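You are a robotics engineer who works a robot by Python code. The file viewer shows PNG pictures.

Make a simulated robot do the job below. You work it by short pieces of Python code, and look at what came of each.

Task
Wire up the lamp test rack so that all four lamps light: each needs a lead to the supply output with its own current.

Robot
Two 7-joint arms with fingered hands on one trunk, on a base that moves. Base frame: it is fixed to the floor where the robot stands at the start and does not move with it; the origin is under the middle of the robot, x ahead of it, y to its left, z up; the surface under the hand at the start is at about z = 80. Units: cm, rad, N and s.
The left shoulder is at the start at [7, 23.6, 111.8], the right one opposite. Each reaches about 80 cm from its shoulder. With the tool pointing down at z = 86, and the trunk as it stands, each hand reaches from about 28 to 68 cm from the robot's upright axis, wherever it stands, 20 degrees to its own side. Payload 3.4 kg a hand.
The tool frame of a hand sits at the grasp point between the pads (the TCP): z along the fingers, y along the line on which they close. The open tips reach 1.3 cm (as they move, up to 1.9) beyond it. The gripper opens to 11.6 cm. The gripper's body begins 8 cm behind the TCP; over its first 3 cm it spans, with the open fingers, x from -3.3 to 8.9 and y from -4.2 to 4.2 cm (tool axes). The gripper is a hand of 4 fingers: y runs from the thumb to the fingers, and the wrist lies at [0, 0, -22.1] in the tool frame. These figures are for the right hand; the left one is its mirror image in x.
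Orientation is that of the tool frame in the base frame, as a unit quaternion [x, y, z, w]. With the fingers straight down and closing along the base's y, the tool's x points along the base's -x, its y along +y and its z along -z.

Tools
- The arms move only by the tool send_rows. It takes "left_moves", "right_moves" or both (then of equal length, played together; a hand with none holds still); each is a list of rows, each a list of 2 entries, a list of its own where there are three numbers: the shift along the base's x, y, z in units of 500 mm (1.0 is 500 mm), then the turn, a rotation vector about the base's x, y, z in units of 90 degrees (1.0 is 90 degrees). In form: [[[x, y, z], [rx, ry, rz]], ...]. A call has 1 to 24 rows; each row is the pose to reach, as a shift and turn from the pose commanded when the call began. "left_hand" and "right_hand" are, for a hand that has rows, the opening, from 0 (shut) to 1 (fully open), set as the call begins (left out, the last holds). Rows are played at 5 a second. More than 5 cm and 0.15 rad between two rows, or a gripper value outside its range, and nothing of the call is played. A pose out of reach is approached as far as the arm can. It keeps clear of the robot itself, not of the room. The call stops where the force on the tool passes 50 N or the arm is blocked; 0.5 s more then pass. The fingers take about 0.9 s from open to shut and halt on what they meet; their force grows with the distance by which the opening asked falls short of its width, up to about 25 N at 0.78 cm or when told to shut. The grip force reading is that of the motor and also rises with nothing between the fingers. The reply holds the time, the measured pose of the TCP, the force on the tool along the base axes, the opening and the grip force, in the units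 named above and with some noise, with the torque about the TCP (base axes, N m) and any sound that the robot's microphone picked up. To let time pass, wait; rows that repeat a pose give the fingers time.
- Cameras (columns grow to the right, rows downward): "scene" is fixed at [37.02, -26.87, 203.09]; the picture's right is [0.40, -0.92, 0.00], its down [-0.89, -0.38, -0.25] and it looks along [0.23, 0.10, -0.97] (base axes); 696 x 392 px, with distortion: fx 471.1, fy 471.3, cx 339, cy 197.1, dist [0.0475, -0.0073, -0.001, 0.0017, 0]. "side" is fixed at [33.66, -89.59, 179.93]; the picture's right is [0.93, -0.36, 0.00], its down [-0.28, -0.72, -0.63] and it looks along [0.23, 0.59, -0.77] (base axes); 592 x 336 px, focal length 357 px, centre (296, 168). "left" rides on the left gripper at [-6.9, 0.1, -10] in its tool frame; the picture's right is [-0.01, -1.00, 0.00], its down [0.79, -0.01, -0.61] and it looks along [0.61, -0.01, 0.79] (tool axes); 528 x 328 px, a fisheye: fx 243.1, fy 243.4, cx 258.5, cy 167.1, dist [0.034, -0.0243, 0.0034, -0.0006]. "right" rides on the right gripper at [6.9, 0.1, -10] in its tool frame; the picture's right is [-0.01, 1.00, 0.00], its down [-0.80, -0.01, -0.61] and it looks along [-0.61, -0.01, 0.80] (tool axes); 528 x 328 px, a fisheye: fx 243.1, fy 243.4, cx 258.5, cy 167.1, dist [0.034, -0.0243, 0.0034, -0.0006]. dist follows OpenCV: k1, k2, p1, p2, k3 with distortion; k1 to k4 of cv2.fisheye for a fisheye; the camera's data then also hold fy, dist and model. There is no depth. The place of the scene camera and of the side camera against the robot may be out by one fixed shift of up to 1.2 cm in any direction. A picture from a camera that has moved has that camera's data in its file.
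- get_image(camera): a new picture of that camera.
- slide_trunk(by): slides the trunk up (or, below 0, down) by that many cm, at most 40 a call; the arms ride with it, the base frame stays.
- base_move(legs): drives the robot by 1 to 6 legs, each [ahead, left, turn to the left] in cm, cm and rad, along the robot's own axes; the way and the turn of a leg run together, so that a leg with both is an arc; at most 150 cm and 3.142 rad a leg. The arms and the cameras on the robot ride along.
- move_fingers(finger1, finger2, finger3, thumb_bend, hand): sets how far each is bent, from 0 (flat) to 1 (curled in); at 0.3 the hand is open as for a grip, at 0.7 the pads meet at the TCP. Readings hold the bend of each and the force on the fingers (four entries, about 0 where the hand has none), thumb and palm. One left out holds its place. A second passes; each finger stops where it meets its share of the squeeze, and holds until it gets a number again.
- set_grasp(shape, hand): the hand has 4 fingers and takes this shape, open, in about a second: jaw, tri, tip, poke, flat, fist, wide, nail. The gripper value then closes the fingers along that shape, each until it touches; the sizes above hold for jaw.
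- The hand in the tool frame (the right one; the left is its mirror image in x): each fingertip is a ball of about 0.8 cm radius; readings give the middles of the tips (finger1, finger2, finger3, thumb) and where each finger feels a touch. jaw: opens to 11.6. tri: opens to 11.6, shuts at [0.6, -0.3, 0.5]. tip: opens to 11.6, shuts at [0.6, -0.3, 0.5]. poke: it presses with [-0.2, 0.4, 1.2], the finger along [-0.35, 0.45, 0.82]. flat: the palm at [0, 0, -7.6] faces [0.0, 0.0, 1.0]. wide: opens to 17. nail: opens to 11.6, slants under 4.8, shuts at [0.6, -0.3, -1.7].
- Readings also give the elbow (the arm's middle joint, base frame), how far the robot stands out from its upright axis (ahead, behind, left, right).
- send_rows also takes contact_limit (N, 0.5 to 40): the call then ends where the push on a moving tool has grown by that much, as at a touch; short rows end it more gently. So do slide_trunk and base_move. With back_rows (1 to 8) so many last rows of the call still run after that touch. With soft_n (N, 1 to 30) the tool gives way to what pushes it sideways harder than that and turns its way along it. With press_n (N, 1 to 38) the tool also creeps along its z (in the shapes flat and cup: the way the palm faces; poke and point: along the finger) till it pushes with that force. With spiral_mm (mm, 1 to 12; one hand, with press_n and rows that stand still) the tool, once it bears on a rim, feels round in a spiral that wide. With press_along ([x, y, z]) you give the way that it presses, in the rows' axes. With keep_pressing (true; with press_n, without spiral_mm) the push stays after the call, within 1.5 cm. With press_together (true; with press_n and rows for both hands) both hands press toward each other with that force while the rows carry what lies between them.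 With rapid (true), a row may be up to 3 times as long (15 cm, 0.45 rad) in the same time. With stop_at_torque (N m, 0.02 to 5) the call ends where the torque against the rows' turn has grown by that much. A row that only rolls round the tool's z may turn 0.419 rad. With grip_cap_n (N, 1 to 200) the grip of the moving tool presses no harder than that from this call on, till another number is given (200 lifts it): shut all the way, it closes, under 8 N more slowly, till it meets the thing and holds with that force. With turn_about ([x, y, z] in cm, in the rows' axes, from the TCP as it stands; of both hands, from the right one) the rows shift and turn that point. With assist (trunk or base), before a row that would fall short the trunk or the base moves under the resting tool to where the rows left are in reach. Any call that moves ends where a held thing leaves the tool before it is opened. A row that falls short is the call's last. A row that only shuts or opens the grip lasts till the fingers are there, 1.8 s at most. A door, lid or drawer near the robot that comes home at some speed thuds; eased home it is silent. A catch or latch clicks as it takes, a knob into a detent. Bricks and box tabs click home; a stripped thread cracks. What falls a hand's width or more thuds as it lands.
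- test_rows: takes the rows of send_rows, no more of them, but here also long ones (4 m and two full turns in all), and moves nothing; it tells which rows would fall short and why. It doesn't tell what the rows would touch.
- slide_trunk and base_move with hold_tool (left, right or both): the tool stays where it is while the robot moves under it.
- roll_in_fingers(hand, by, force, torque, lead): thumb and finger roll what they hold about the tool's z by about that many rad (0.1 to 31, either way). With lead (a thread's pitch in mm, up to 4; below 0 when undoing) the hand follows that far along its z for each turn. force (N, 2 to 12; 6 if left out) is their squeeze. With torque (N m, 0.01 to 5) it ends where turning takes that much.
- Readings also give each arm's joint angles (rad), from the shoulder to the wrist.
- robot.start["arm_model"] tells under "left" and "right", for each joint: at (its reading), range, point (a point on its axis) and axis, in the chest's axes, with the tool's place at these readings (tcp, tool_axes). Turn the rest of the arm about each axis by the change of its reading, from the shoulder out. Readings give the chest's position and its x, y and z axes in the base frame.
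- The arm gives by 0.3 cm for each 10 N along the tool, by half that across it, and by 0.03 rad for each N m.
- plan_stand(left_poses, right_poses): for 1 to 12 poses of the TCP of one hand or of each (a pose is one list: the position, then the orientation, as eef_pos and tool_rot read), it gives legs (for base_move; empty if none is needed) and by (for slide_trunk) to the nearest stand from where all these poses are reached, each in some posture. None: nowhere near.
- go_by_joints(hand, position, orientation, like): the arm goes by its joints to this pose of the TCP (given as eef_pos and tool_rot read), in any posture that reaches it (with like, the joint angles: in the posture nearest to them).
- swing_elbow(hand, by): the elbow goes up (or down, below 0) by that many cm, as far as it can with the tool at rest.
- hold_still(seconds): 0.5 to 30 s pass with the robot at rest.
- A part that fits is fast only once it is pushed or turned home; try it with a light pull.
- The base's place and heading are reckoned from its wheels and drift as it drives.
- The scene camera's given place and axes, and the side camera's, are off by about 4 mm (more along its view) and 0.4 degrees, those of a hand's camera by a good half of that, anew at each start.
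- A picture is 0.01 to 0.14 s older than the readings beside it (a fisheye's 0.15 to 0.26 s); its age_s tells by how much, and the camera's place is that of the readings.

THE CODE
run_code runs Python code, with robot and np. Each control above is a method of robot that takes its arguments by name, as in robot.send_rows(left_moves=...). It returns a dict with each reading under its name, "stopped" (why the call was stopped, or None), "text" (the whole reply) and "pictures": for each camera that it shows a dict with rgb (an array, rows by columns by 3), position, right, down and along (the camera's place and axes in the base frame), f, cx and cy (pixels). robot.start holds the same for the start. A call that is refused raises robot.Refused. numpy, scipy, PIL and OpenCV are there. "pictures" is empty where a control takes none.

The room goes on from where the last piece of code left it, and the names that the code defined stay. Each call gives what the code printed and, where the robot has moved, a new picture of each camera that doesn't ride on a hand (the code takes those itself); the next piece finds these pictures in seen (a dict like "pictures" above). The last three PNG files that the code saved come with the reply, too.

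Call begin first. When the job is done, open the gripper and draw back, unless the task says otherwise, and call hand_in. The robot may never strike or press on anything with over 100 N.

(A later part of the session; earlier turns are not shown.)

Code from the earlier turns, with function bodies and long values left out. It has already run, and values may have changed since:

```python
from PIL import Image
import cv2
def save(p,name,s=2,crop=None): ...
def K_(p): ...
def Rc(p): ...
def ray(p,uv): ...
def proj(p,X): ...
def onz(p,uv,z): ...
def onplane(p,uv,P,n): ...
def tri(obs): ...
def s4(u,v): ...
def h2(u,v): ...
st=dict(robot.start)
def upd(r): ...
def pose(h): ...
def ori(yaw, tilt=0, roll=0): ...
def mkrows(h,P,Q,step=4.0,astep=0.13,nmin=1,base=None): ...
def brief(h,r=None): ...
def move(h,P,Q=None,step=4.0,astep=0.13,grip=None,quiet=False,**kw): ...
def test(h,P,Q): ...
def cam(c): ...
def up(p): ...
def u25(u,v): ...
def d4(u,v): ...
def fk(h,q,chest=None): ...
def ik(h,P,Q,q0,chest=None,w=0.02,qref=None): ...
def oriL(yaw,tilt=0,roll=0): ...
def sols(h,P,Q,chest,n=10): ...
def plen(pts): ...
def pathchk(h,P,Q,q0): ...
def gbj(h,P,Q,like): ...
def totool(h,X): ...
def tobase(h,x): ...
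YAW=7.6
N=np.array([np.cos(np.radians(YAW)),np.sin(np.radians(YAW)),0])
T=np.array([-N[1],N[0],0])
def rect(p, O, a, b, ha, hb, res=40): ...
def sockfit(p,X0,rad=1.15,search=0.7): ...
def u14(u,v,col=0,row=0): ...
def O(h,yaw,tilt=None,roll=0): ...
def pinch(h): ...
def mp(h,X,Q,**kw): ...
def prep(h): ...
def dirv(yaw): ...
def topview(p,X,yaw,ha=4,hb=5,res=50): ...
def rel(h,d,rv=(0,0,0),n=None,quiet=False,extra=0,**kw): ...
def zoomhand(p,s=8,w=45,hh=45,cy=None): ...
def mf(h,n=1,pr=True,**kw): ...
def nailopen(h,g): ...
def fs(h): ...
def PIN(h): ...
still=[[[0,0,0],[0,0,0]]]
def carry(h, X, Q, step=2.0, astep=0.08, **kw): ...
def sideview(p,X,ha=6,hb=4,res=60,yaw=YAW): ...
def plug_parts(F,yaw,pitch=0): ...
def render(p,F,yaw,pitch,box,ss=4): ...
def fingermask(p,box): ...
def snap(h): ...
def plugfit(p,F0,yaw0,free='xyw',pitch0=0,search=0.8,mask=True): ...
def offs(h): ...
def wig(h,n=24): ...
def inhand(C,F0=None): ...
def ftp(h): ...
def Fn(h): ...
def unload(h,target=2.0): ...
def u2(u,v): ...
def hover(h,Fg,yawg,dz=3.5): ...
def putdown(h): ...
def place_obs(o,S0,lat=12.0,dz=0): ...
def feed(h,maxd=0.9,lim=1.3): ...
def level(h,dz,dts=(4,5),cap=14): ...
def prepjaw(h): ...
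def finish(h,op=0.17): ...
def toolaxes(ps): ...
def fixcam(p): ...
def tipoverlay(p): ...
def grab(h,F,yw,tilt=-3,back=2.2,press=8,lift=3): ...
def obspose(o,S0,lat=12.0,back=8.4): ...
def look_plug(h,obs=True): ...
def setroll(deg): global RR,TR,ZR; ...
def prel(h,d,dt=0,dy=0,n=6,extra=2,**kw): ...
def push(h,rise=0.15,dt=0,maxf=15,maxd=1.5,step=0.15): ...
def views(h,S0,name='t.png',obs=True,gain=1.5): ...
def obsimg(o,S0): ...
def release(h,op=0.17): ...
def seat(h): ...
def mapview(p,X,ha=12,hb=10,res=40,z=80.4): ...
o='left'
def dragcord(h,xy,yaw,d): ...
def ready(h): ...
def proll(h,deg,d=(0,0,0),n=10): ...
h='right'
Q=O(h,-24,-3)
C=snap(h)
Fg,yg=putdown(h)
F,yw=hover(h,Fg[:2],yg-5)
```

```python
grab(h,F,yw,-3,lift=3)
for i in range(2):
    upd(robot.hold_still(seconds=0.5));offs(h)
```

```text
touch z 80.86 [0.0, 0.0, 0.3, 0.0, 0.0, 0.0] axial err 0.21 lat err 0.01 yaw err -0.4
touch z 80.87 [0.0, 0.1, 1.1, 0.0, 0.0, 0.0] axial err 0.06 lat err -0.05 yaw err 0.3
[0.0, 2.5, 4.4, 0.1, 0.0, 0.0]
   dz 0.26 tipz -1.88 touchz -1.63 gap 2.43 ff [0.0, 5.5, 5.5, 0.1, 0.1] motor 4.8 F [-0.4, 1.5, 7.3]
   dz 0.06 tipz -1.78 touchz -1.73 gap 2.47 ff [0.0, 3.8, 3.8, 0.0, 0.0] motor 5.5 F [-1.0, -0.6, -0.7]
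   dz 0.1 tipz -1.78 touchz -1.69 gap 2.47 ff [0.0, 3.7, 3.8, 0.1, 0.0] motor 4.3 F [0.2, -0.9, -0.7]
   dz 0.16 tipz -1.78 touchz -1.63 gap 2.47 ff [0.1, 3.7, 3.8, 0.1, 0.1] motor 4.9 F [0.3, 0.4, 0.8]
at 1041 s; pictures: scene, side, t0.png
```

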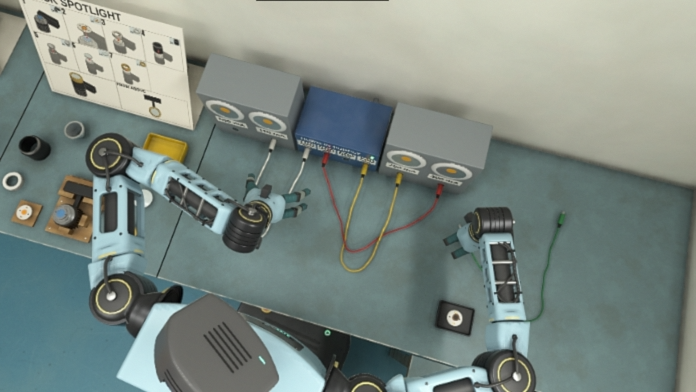

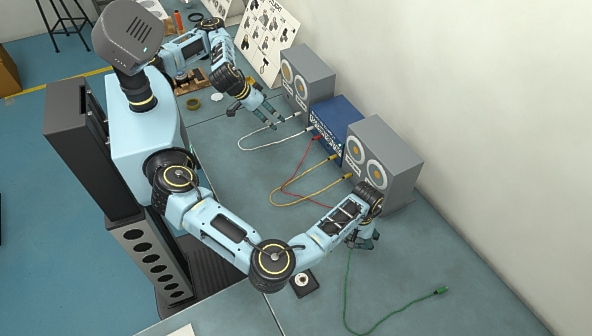

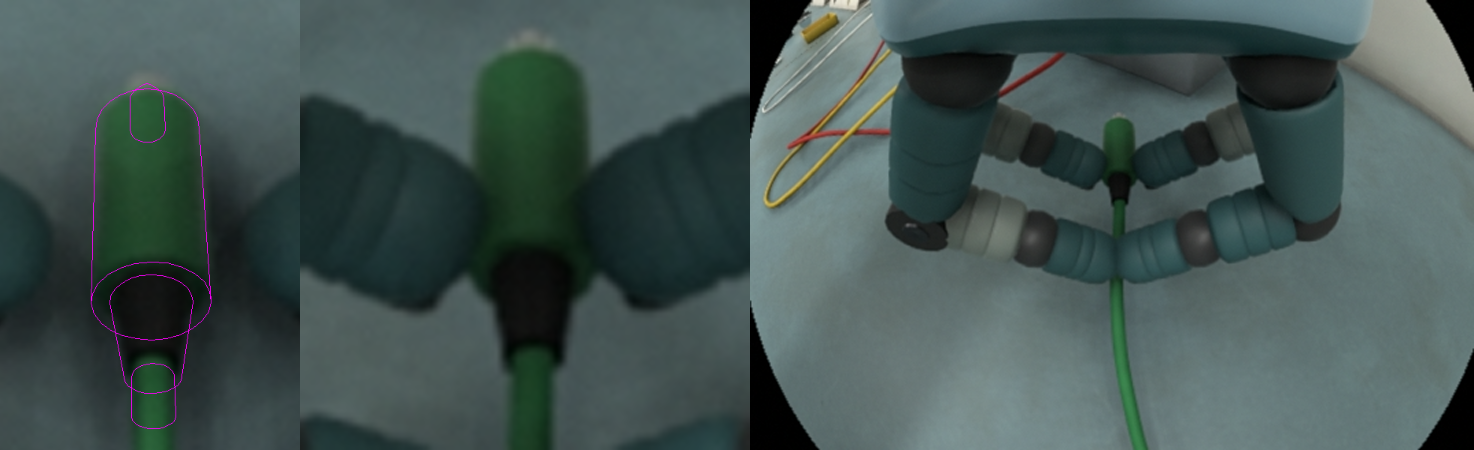

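```python
move(o,[58,12,99],O(o,YAW,30),quiet=True)
carry(h,[66.5,-40,88],O(h,65,0),step=1.5,astep=0.07)
carry(h,[65,-27,89],O(h,70,0),step=1.5,astep=0.07);offs(h)
S=cam('scene');Image.fromarray(mapview(S,[62,-40],42,26,14,80.3)).save('t.png')
```

```text
right pinch [ 66.69 -39.99  88.15] F [-0.8, -0.3, -0.2] ff [0.0, 3.8, 3.8, 0.0] stop None
right pinch [ 64.97 -27.1   89.08] F [-0.5, -0.7, -0.2] ff [0.1, 3.8, 3.8, 0.0] stop None
   dz 0.08 tipz -1.78 touchz -1.71 gap 2.47 ff [0.1, 3.8, 3.8, 0.0, 0.0] motor 5.1 F [-0.5, -0.7, -0.2]
at 1047 s; pictures: scene, side, t.png
```

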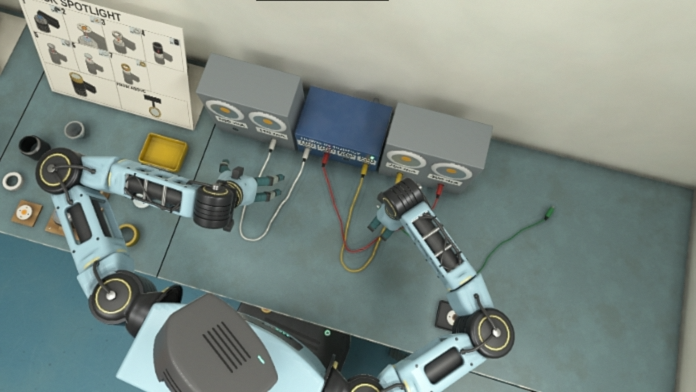

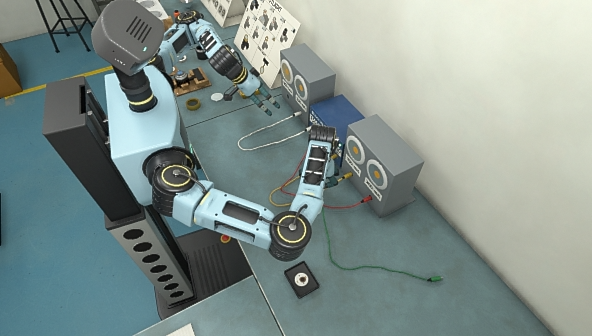

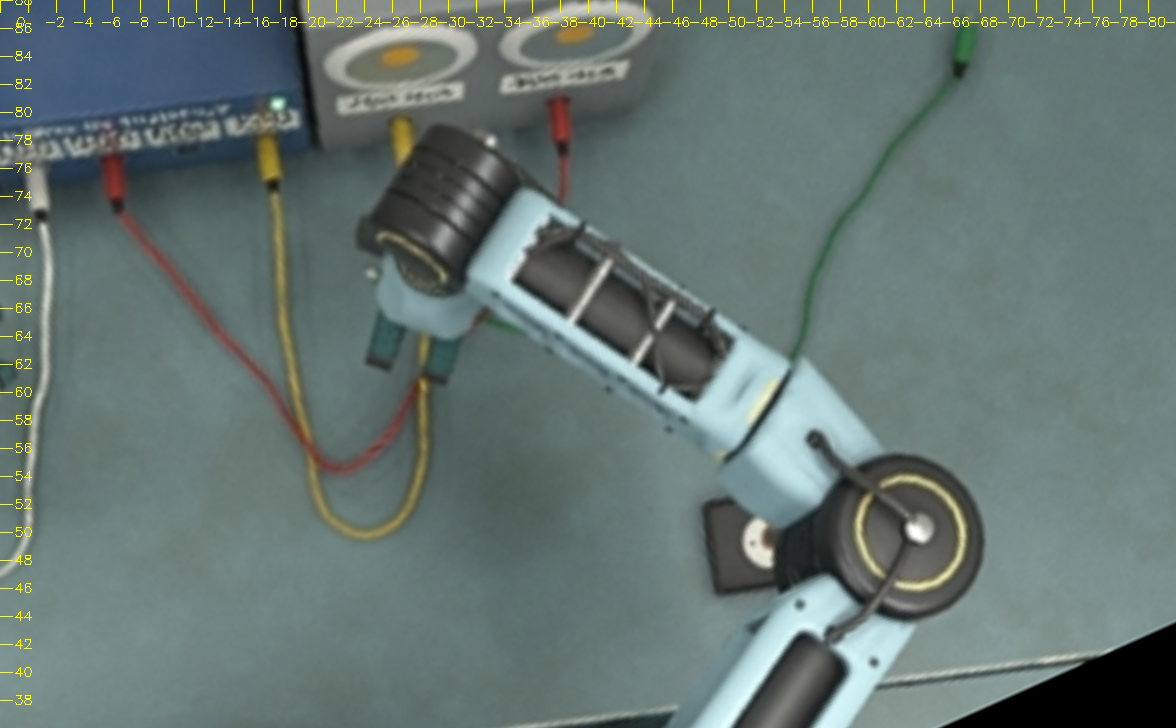

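```python
S0=np.array([75.42,-11.78,84.6])
carry(h,[62,-16,88.5],O(h,60,0),step=1.5,astep=0.07)
carry(h,[64,-12.5,87.5],O(h,25,0),step=1.0,astep=0.06)
carry(h,S0-7*N+[0,0,0.8],O(h,YAW,0),step=1.0,astep=0.05);offs(h)
place_obs(o,S0,13.5,dz=2.6)
dy,fa,fl=look_plug(h)
C=snap(h);Image.fromarray(cv2.resize(up(C),(1320,820),interpolation=cv2.INTER_CUBIC)).save('t0.png')
```

```text
right pinch [ 61.89 -15.81  88.4 ] F [-0.1, 0.3, 0.5] ff [0.0, 3.8, 3.8, 0.0] stop None
right pinch [ 64.12 -12.67  87.54] F [0.9, -0.3, -0.3] ff [0.0, 3.7, 3.8, 0.0] stop None
right pinch [ 68.47 -12.76  85.31] F [0.2, 0.2, 0.3] ff [0.1, 3.6, 3.9, 0.0] stop None
   dz 0.08 tipz -1.78 touchz -1.71 gap 2.47 ff [0.1, 3.6, 3.9, 0.0, 0.0] motor 5.1 F [0.2, 0.2, 0.3]
left p [65.32  0.45 88.48] z [ 0.17 -0.62 -0.77] y [-0.96 -0.27 -0.  ] F [-0.3, -0.4, -0.4] w 11.55 ff 0.1 stop None t 1062.9
own fit: face rel pinch (n,t,z) [ 2.12 -0.07 -0.1 ] yaw in hand -0.6 276
at 1064 s; pictures: scene, side, t.png, t0.png
```

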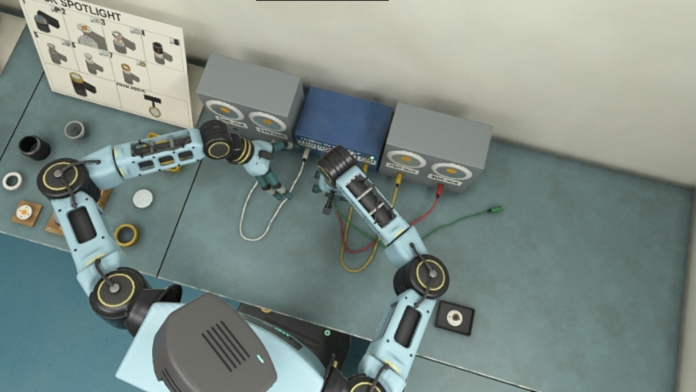

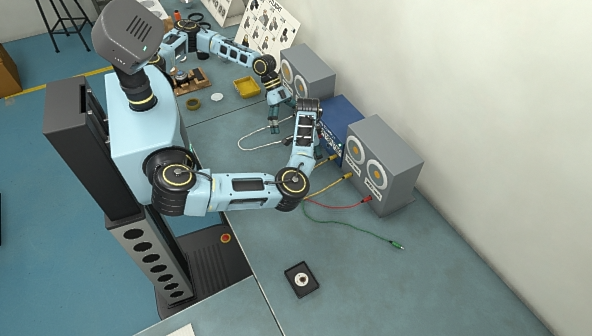

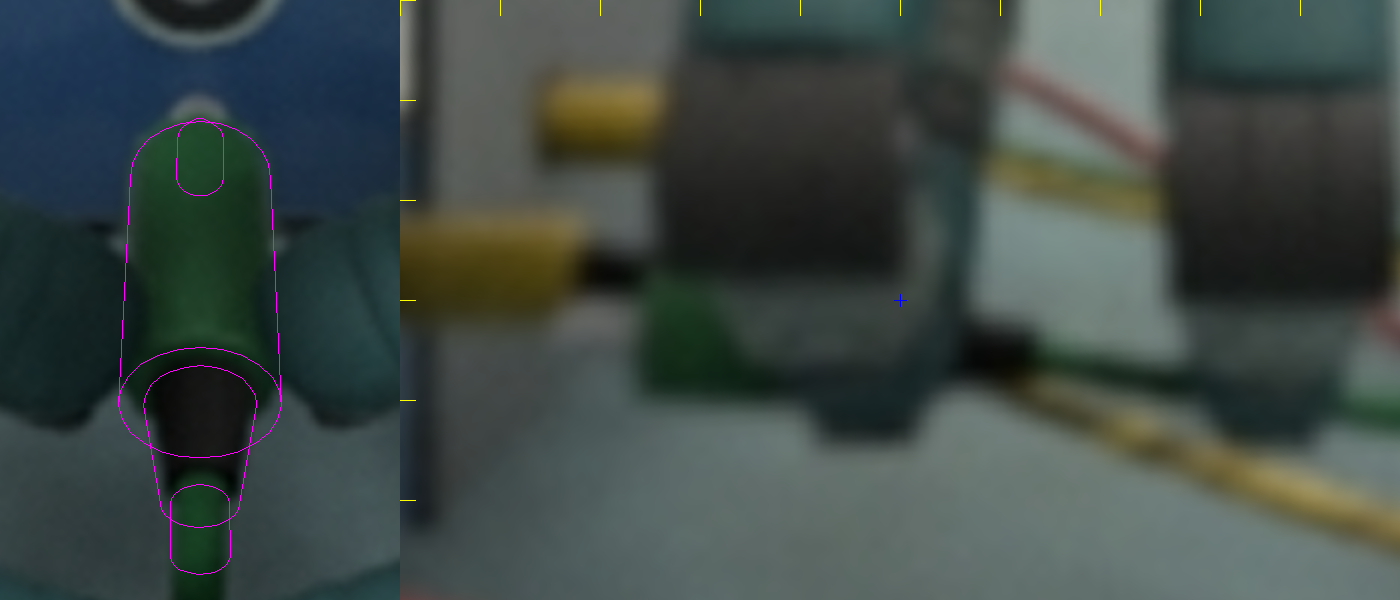

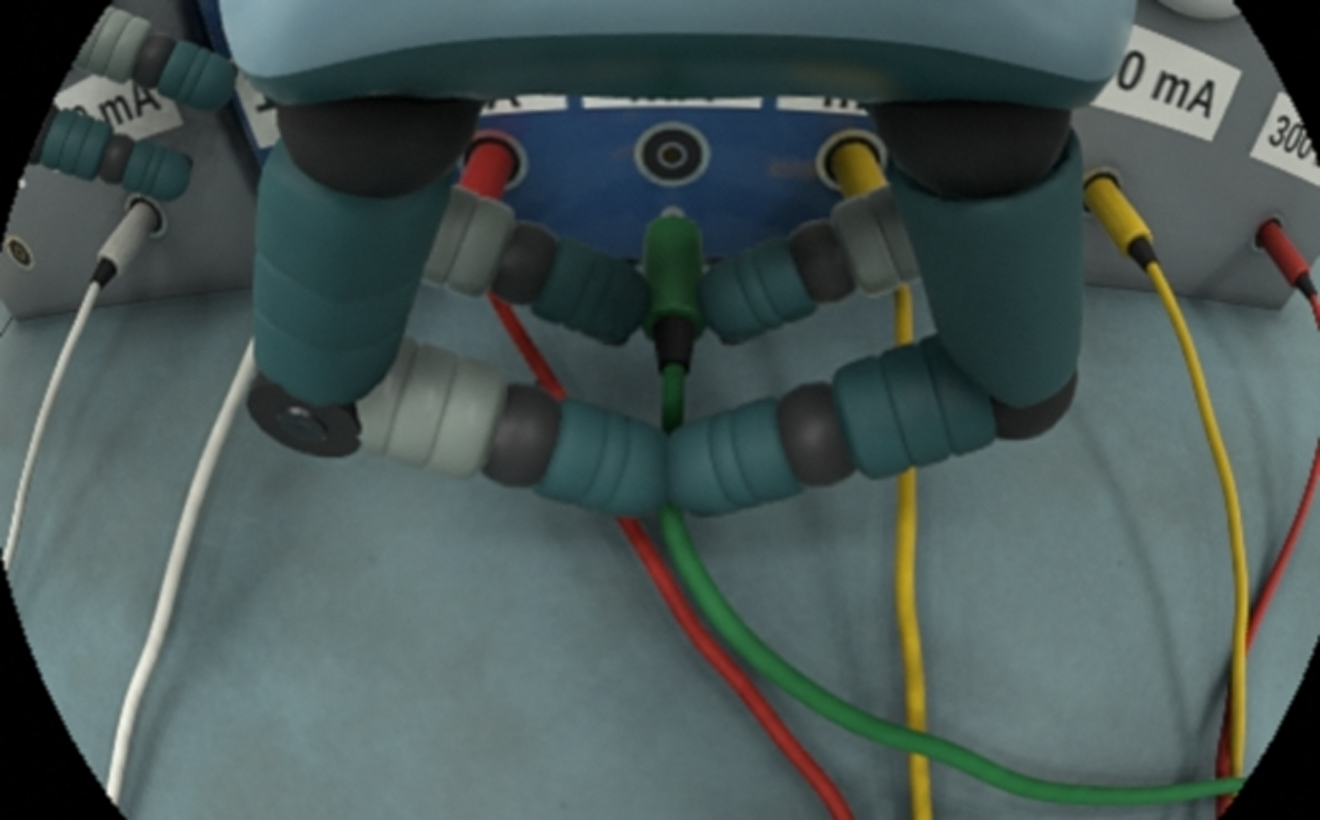

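```python
setroll(0)
carry(h,S0-3.8*N+0.02*T+[0,0,0.0],O(h,YAW-dy,1),step=0.5,astep=0.03,contact_limit=3);offs(h)
C,Ob=views(h,S0)
```

```text
right pinch [ 71.66 -12.23  84.59] F [-0.5, -0.5, -1.2] ff [0.1, 3.7, 3.7, 0.1] stop None
   dz 0.12 tipz -1.78 touchz -1.67 gap 2.47 ff [0.1, 3.7, 3.7, 0.1, 0.1] motor 4.8 F [-0.5, -0.5, -1.2]
socket in own cam [ 75.42 -11.78  84.6 ] 0.41 pinch rel (n,t,z) [-3.77  0.04 -0.01] meanF [0.35, -0.06, -0.61]
at 1067 s; pictures: scene, side, t.png
```

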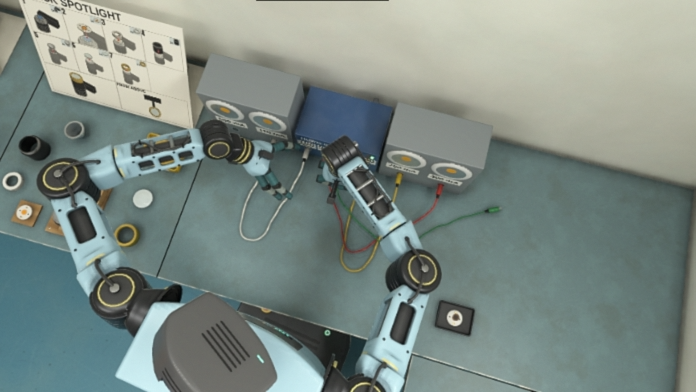

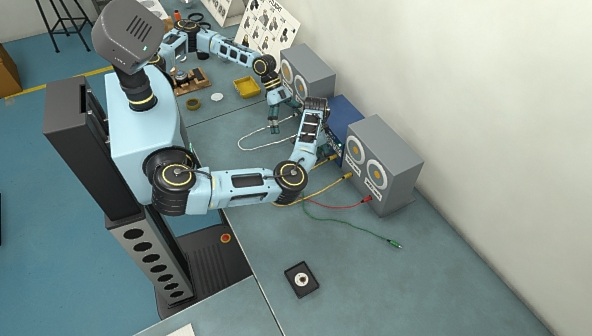

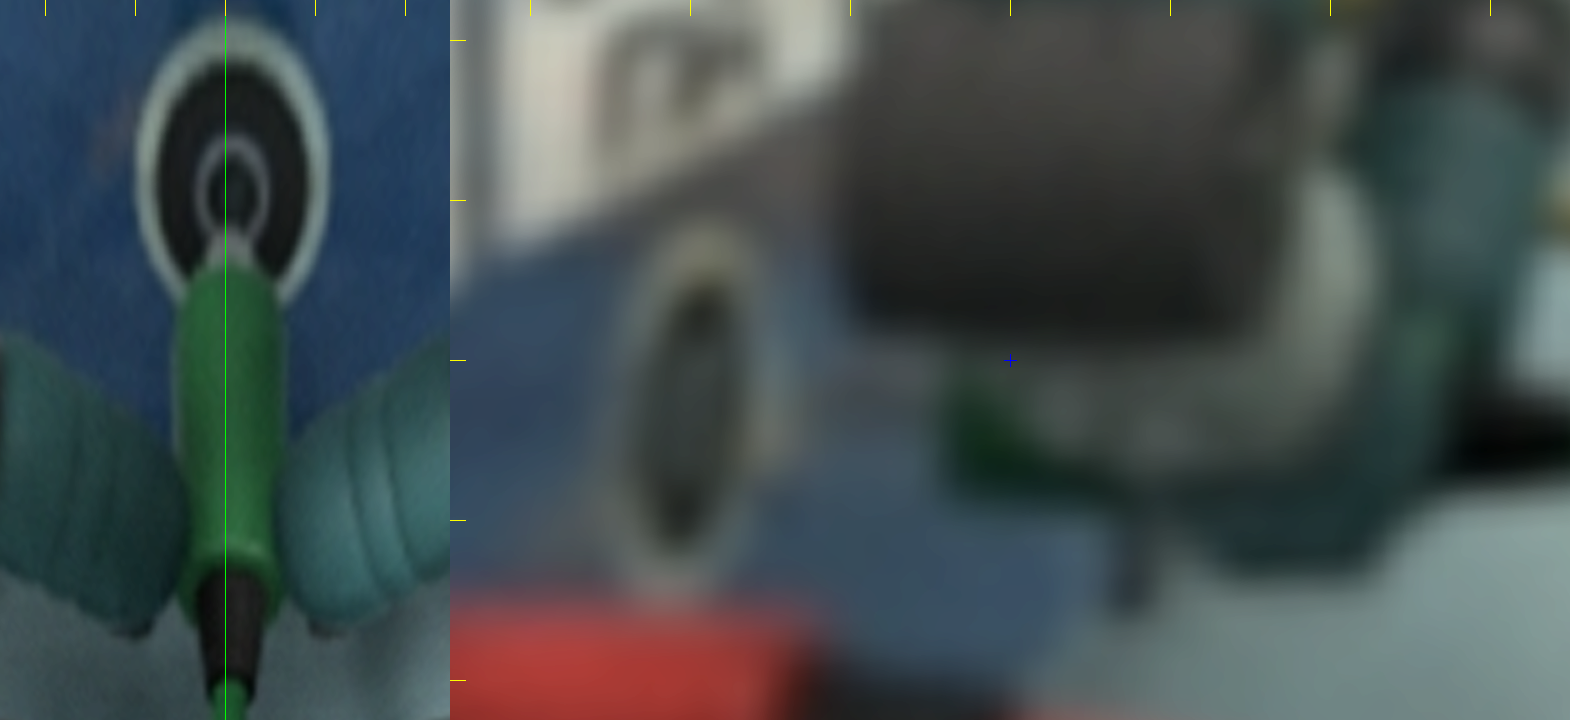

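```python
prel(h,-0.12*ZR-0.02*TR+0.5*N,n=4)
feed(h,maxd=0.7,lim=1.0);offs(h)
C,Ob=views(h,S0)
```

```text
right pinch [ 72.11 -12.14  84.59] F(n,t,z) [ 0.2  -0.73 -1.  ] ff [0.0, 3.8, 3.7, 0.0] stop None None
fed 0.5 [-0.1, 0.0, -0.6, -0.5, -1.9]
   F [-1.88 -0.2  -0.47] M about pinch (Ncm) [ 2.94 -2.99  0.36] tilt 1.3
   dz 0.11 tipz -1.78 touchz -1.68 gap 2.47 ff [0.0, 3.7, 3.8, 0.0, 0.0] motor 5.0 F [-2.0, -0.2, -0.1]
socket in own cam [ 75.42 -11.78  84.6 ] 0.25 pinch rel (n,t,z) [-2.92  0.01 -0.13] meanF [-2.04, -0.23, 0.0]
at 1073 s; pictures: scene, side, t.png
```

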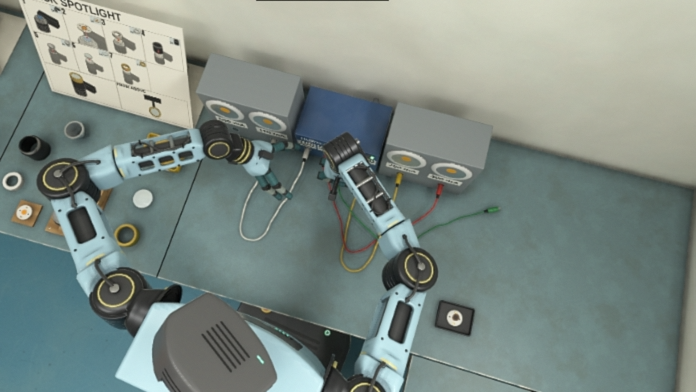

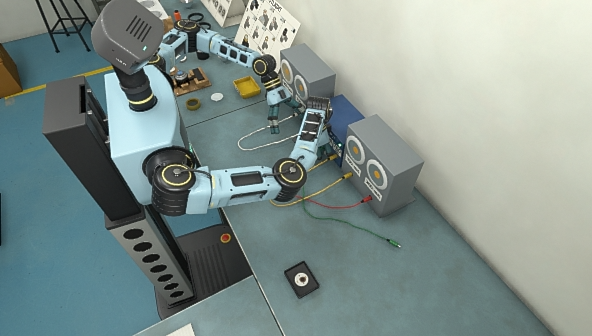

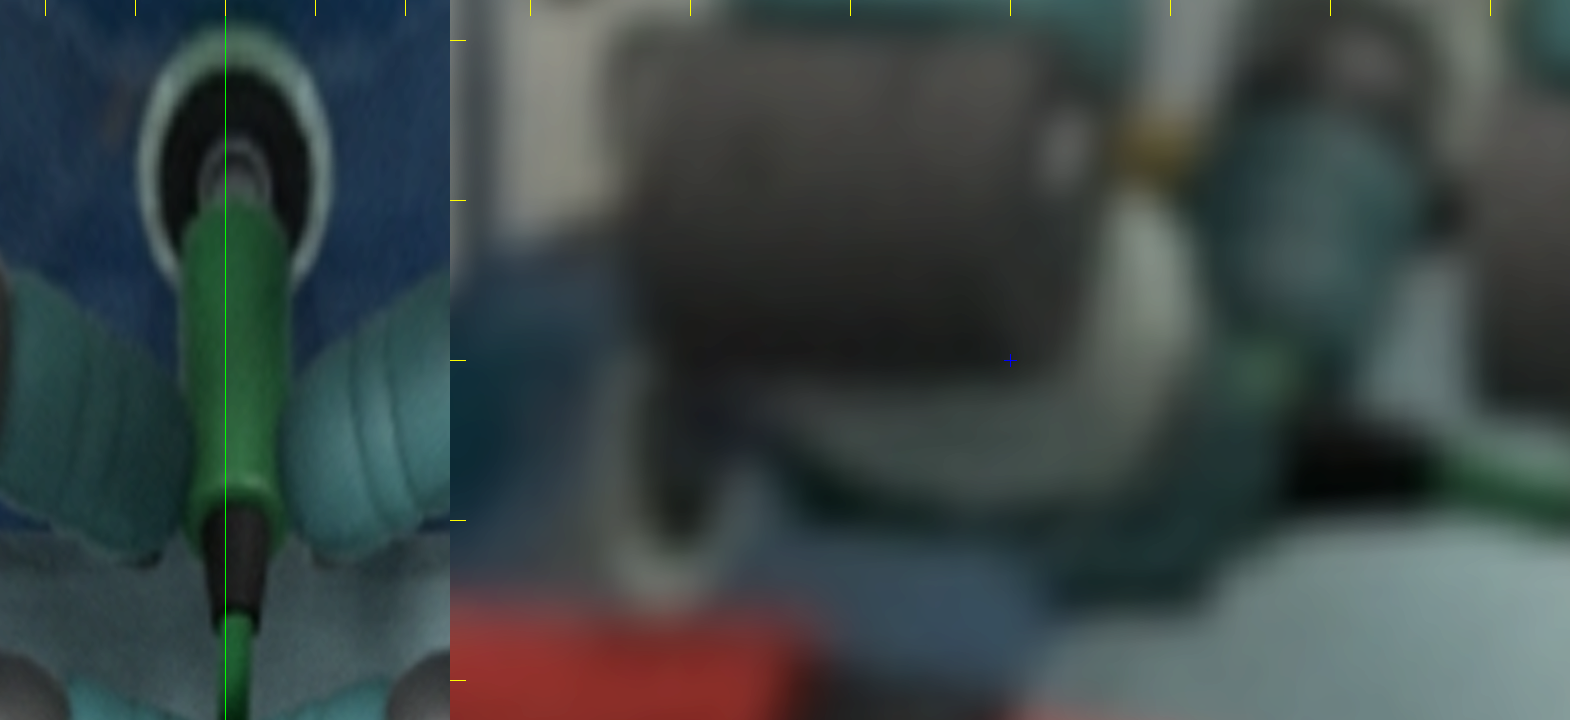

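```python
prel(h,0.12*ZR,n=2,extra=1)
upd(robot.send_rows(**{h+'_moves':still*3,h+'_hand':0.0},grip_cap_n=16));offs(h)
ok=push(h,rise=0.1,dt=1.0,step=0.2)
if ok: seat(h)
offs(h)
C,Ob=views(h,S0)
```

```text
right pinch [ 72.49 -12.17  84.51] F(n,t,z) [-1.44 -0.21 -0.7 ] ff [0.0, 3.6, 3.9, 0.0] stop None None
   dz 0.19 tipz -1.87 touchz -1.68 gap 2.15 ff [0.1, 11.8, 12.6, 0.0, 0.0] motor 16.3 F [-1.8, 0.0, -0.2]
0.2 F [-3.43 -0.2  -0.15] Mt -0.4 Mz -1.7 ff [11.7, 12.7] motor 15.2 None None
0.4 F [-5.7  -0.53 -0.57] Mt 0.5 Mz -2.1 ff [11.7, 12.8] motor 16.6 None None
0.6 F [-8.65 -0.79  0.09] Mt 2.5 Mz 0.2 ff [11.8, 13.1] motor 16.4 None None
0.8 F [-11.15  -0.4    0.1 ] Mt 1.2 Mz -5.5 ff [12.2, 13.3] motor 16.0 None None
1.0 F [-9.01 -0.92  0.11] Mt -0.8 Mz -0.5 ff [11.8, 13.0] motor 15.7 snap None
right pinch [ 73.45 -11.98  84.72] F(n,t,z) [-9.16 -0.59 -0.1 ] ff [0.1, 11.9, 13.4, 0.1] stop None None
right pinch [ 73.49 -12.02  84.76] F(n,t,z) [-12.32  -0.07   0.9 ] ff [0.0, 12.8, 13.0, 0.1] stop None None
right pinch [ 73.53 -12.08  84.75] F(n,t,z) [-15.21  -0.59   0.9 ] ff [0.0, 13.2, 13.2, 0.1] stop None None
   F [-14.78   0.64   0.25] M about pinch (Ncm) [ 0.3  -1.66 -0.4 ] tilt 2.4
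right pinch [ 73.48 -12.08  84.75] F(n,t,z) [-7.49 -0.21  1.2 ] ff [0.0, 12.9, 13.6, 0.0] stop None None
right pinch [ 73.36 -11.86  84.74] F(n,t,z) [-0.06 -1.2   1.4 ] ff [0.0, 12.1, 13.3, 0.0] stop None None
right pinch [ 73.32 -11.85  84.68] F(n,t,z) [ 2.39 -0.22  1.2 ] ff [0.1, 7.4, 8.5, 0.0] stop None None
   F [ 1.94 -0.8   1.44] M about pinch (Ncm) [-0.75 -3.01 -1.51] tilt 2.2
   dz 0.13 tipz -1.78 touchz -1.65 gap 2.37 ff [0.1, 7.4, 8.5, 0.0, 0.0] motor 12.8 F [2.4, 0.1, 1.2]
socket in own cam [ 75.42 -11.78  84.6 ] 0.77 pinch rel (n,t,z) [-2.1   0.19  0.09] meanF [2.92, -0.02, 1.43]
at 1086 s; pictures: scene, side, t.png
```

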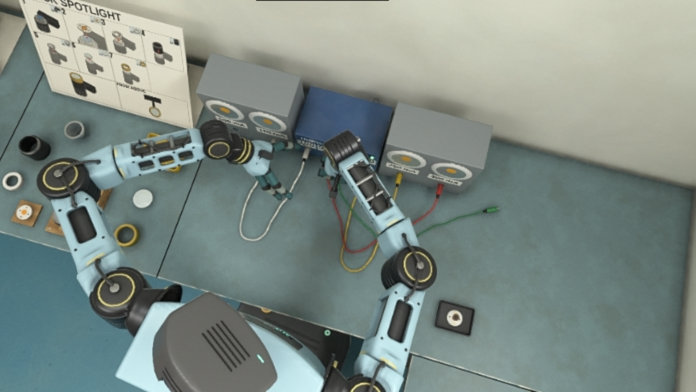

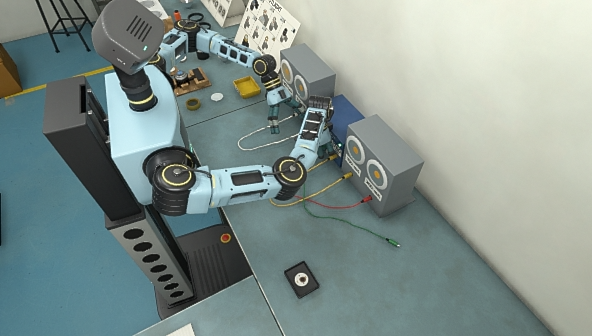

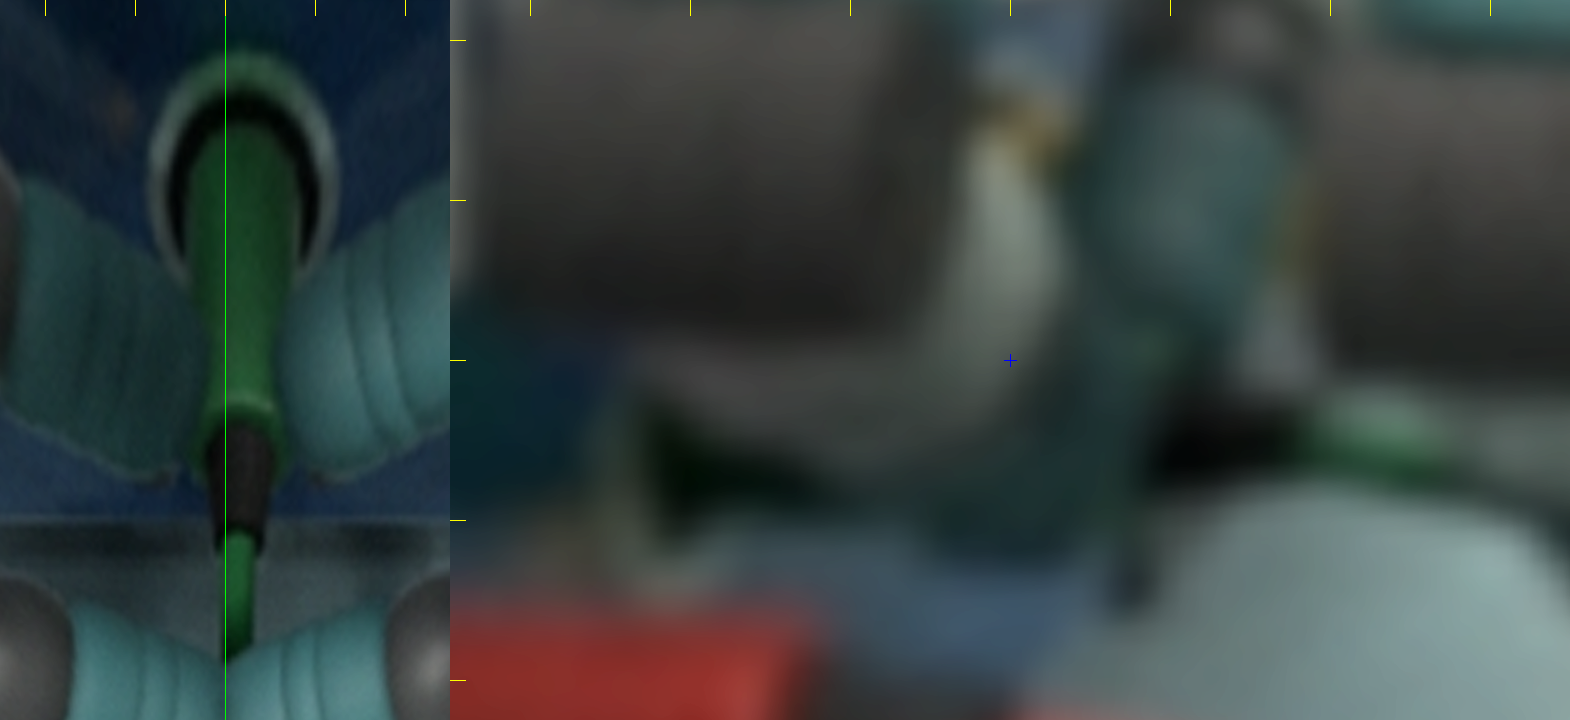

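```python
prel(h,0.05*N,n=1)
release(h,0.12)
move(o,[58,12,100],O(o,YAW,30),quiet=True)
ready(h)
mp(h,[64,-35,93],O(h,-20,0),quiet=True)
mp(h,[72,-50,91],O(h,-50,0),quiet=True)
C=snap(h)
Image.fromarray(mapview(C,[73,-50],14,14,28,80.5)).save('t.png');print(st[h+'_joint angles'])
```

```text
right pinch [ 73.31 -11.83  84.75] F(n,t,z) [ 0.14 -1.23  0.7 ] ff [0.0, 4.2, 6.0, 0.1] stop None None
open [0.1, 0.0, 0.1, 0.1, 0.0, 0.0] [-0.4, 0.4, 0.1]
right pinch [ 68.75 -12.67  89.  ] F [0.3, 0.6, 0.3] ff [0.0, 0.1, 0.0, 0.0, 0.0, 0.0] stop None
[[1.83, 2.03, -1.73], [-1.85, 1.92, -1.75], [-1.92, -1.96, -1.68], [1.96, -1.86, -1.74]] [0.67, 0.67, 0.67, 0.48]
[1.18, 0.953, -1.073, 1.384, 1.319, -1.691, -0.333]
at 1103 s; pictures: scene, side, t.png
```

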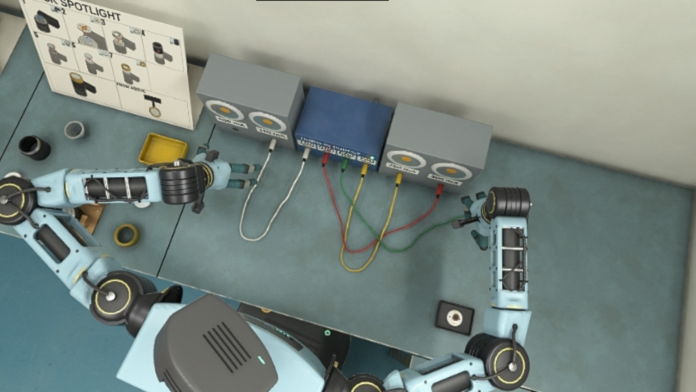

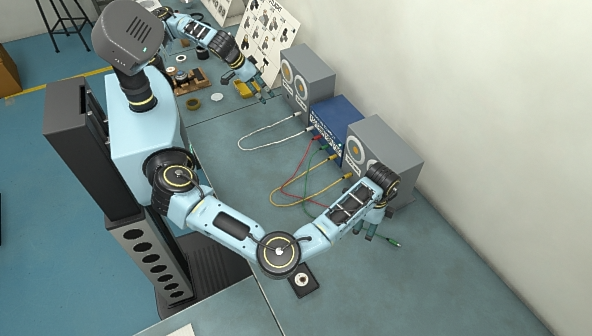

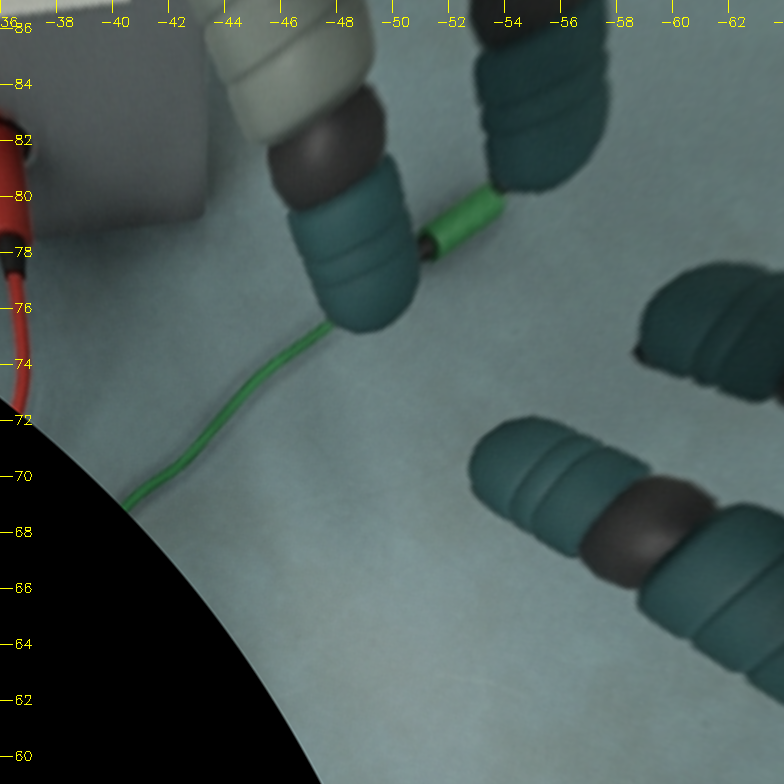

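```python
mp(h,[69,-46,91],O(h,-88,10),quiet=True)
C=snap(h)
Image.fromarray(mapview(C,[70,-43],10,10,34,80.25)).save('t.png');print(st[h+'_joint angles'])
```

```text
[1.169, 0.913, -1.126, 1.588, 1.18, -1.784, 0.546]
at 1105 s; pictures: scene, side, t.png
```

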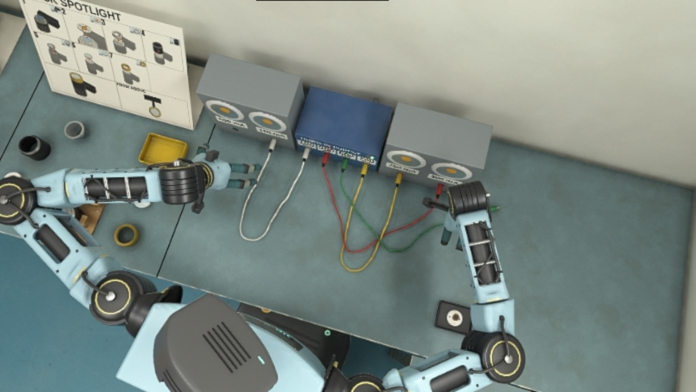

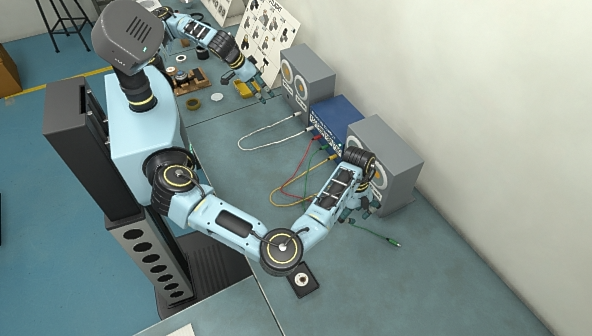

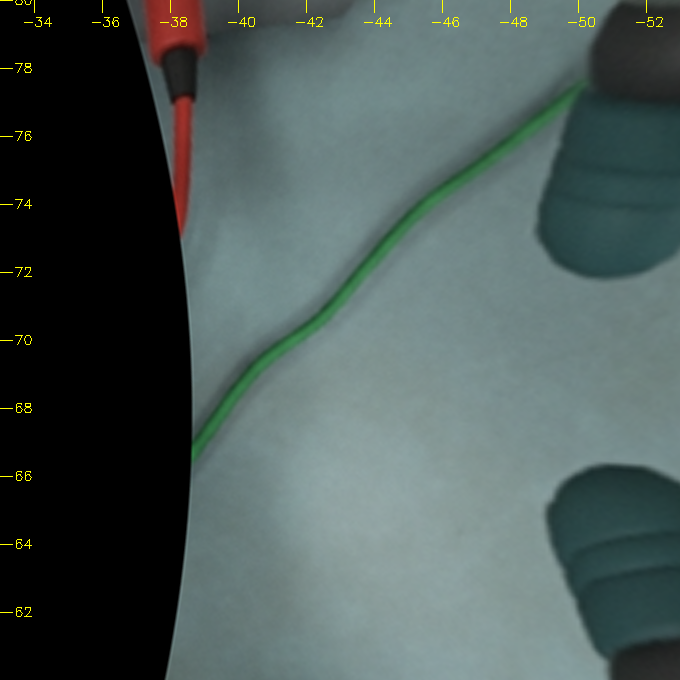

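```python
dragcord(h,[70.4,-42.1],-85,[-10.3,1.0])
mp(h,[66,-46,91],O(h,-45,0),quiet=True)
C=snap(h)
Image.fromarray(mapview(C,[69,-47],12,12,32,80.5)).save('t.png')
```

```text
right pinch [ 70.75 -45.28  84.27] F [-0.7, -0.6, -0.3] ff [0.0, 0.1, 0.0, 0.0, 0.0, 0.0] stop stopped in row 9 (right hand): the force on the tool changed by as much as was asked; the commanded pose now lies on the row's line, as far along as the tool got
[0.4, 0.8, 0.2]
right pinch [ 60.53 -44.07  84.19] F [1.5, 0.1, 0.9] ff [0.0, 0.0, 0.0, 0.0, 0.1, 0.0] stop None
[[1.85, 1.83, -1.83], [-1.93, 2.07, -1.73], [-2.0, -1.85, -1.8], [1.83, -1.89, -1.74]] [0.67, 0.67, 0.67, 0.48]
at 1131 s; pictures: scene, side, t.png
```

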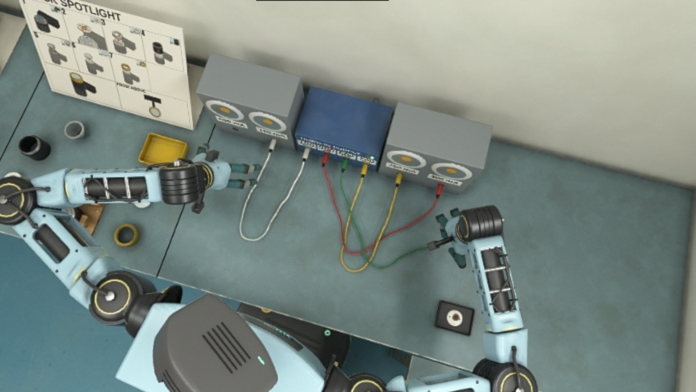

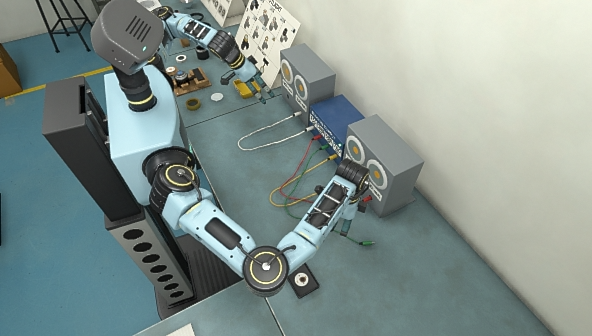

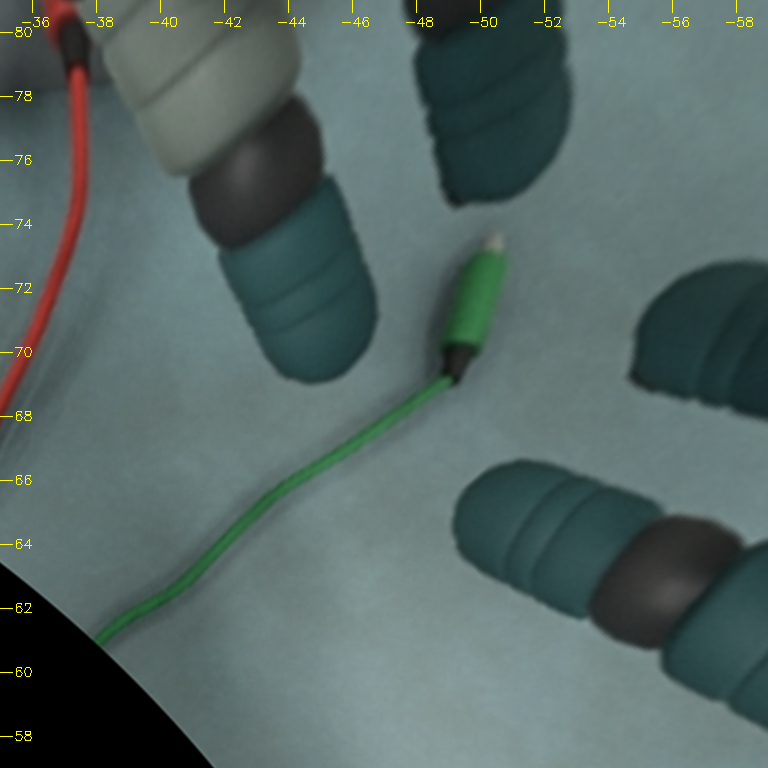

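```python
F,yw=hover(h,[72.8,-50.2],-22)
import shutil;shutil.copy('t.png','t1.png')
def grab2(h,F,yw,dyaw,tilt=-3,back=2.0,press=8,lift=3):
    Xp=F-back*dirv(yw)
    mp(h,[Xp[0],Xp[1],81.9],O(h,yw+dyaw,tilt),grip=0.2,quiet=True,step=1.0)
    rel(h,[0,0,-1.4],n=12,contact_limit=2.0,quiet=True)
    print('touch',pinch(h),st[h+'_finger forces'])
    C=snap(h)
    upd(robot.send_rows(**{h+'_moves':still*4},press_n=press));print(st[h+'_finger forces'])
    upd(robot.send_rows(**{h+'_moves':still*6,h+'_hand':0.0},press_n=press,grip_cap_n=5));offs(h)
    rel(h,[0,0,1.2],n=2,quiet=True);rel(h,[0,0,lift],n=4,quiet=True);C2=snap(h);offs(h)
    Image.fromarray(np.hstack([cv2.resize(up(C),(724,450),interpolation=cv2.INTER_CUBIC),cv2.resize(up(C2),(724,450),interpolation=cv2.INTER_CUBIC)])).save('t0.png')
grab2(h,F,yw,-12)
for P in ([58,-42,93],[48,-30,102],[43,-15,106],[46,0,103]):
    Q=O(h,-40,0);test(h,np.array(P)-Q.apply(PIN(h)),Q)
S=cam('scene');Image.fromarray(mapview(S,[58,22],30,28,16,80.3)).save('t.png')
```

```text
plug face [ 72.51 -50.23  80.6 ] yaw -23.5 cost 362 joints [1.044, 0.977, -1.103, 1.396, 1.286, -1.539, -0.833] stop None
touch [ 70.58 -49.39  80.9 ] [0.0, 0.5, 0.1, 0.0, 0.0, 0.0]
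[0.0, 4.3, 4.1, 0.1, 0.0, 0.0]
   dz 0.48 tipz -1.94 touchz -1.46 gap 2.52 ff [0.0, 4.0, 4.2, 0.0, 0.0] motor 4.8 F [0.7, 0.4, 7.2]
   dz 0.17 tipz -1.87 touchz -1.71 gap 2.54 ff [0.1, 1.9, 2.1, 0.1, 0.0] motor 4.7 F [-0.3, 0.6, -0.9]
every row is in reach
right fingertips at the last pose, as now bent (base frame): [[55.6, -39.0, 92.8], [58.9, -41.1, 93.0], [57.3, -43.0, 92.9], [54.8, -40.0, 92.8]]
every row is in reach
right fingertips at the last pose, as now bent (base frame): [[45.6, -27.0, 101.8], [48.9, -29.1, 102.0], [47.3, -31.0, 101.9], [44.8, -28.0, 101.8]]
every row is in reach
right fingertips at the last pose, as now bent (base frame): [[40.6, -12.0, 105.8], [43.9, -14.1, 106.0], [42.3, -16.0, 105.9], [39.8, -13.0, 105.8]]
every row is in reach
right fingertips at the last pose, as now bent (base frame): [[43.6, 3.0, 102.8], [46.9, 0.9, 103.0], [45.3, -1.0, 102.9], [42.8, 2.0, 102.8]]
at 1144 s; pictures: scene, side, t1.png, t0.png, t.png
```

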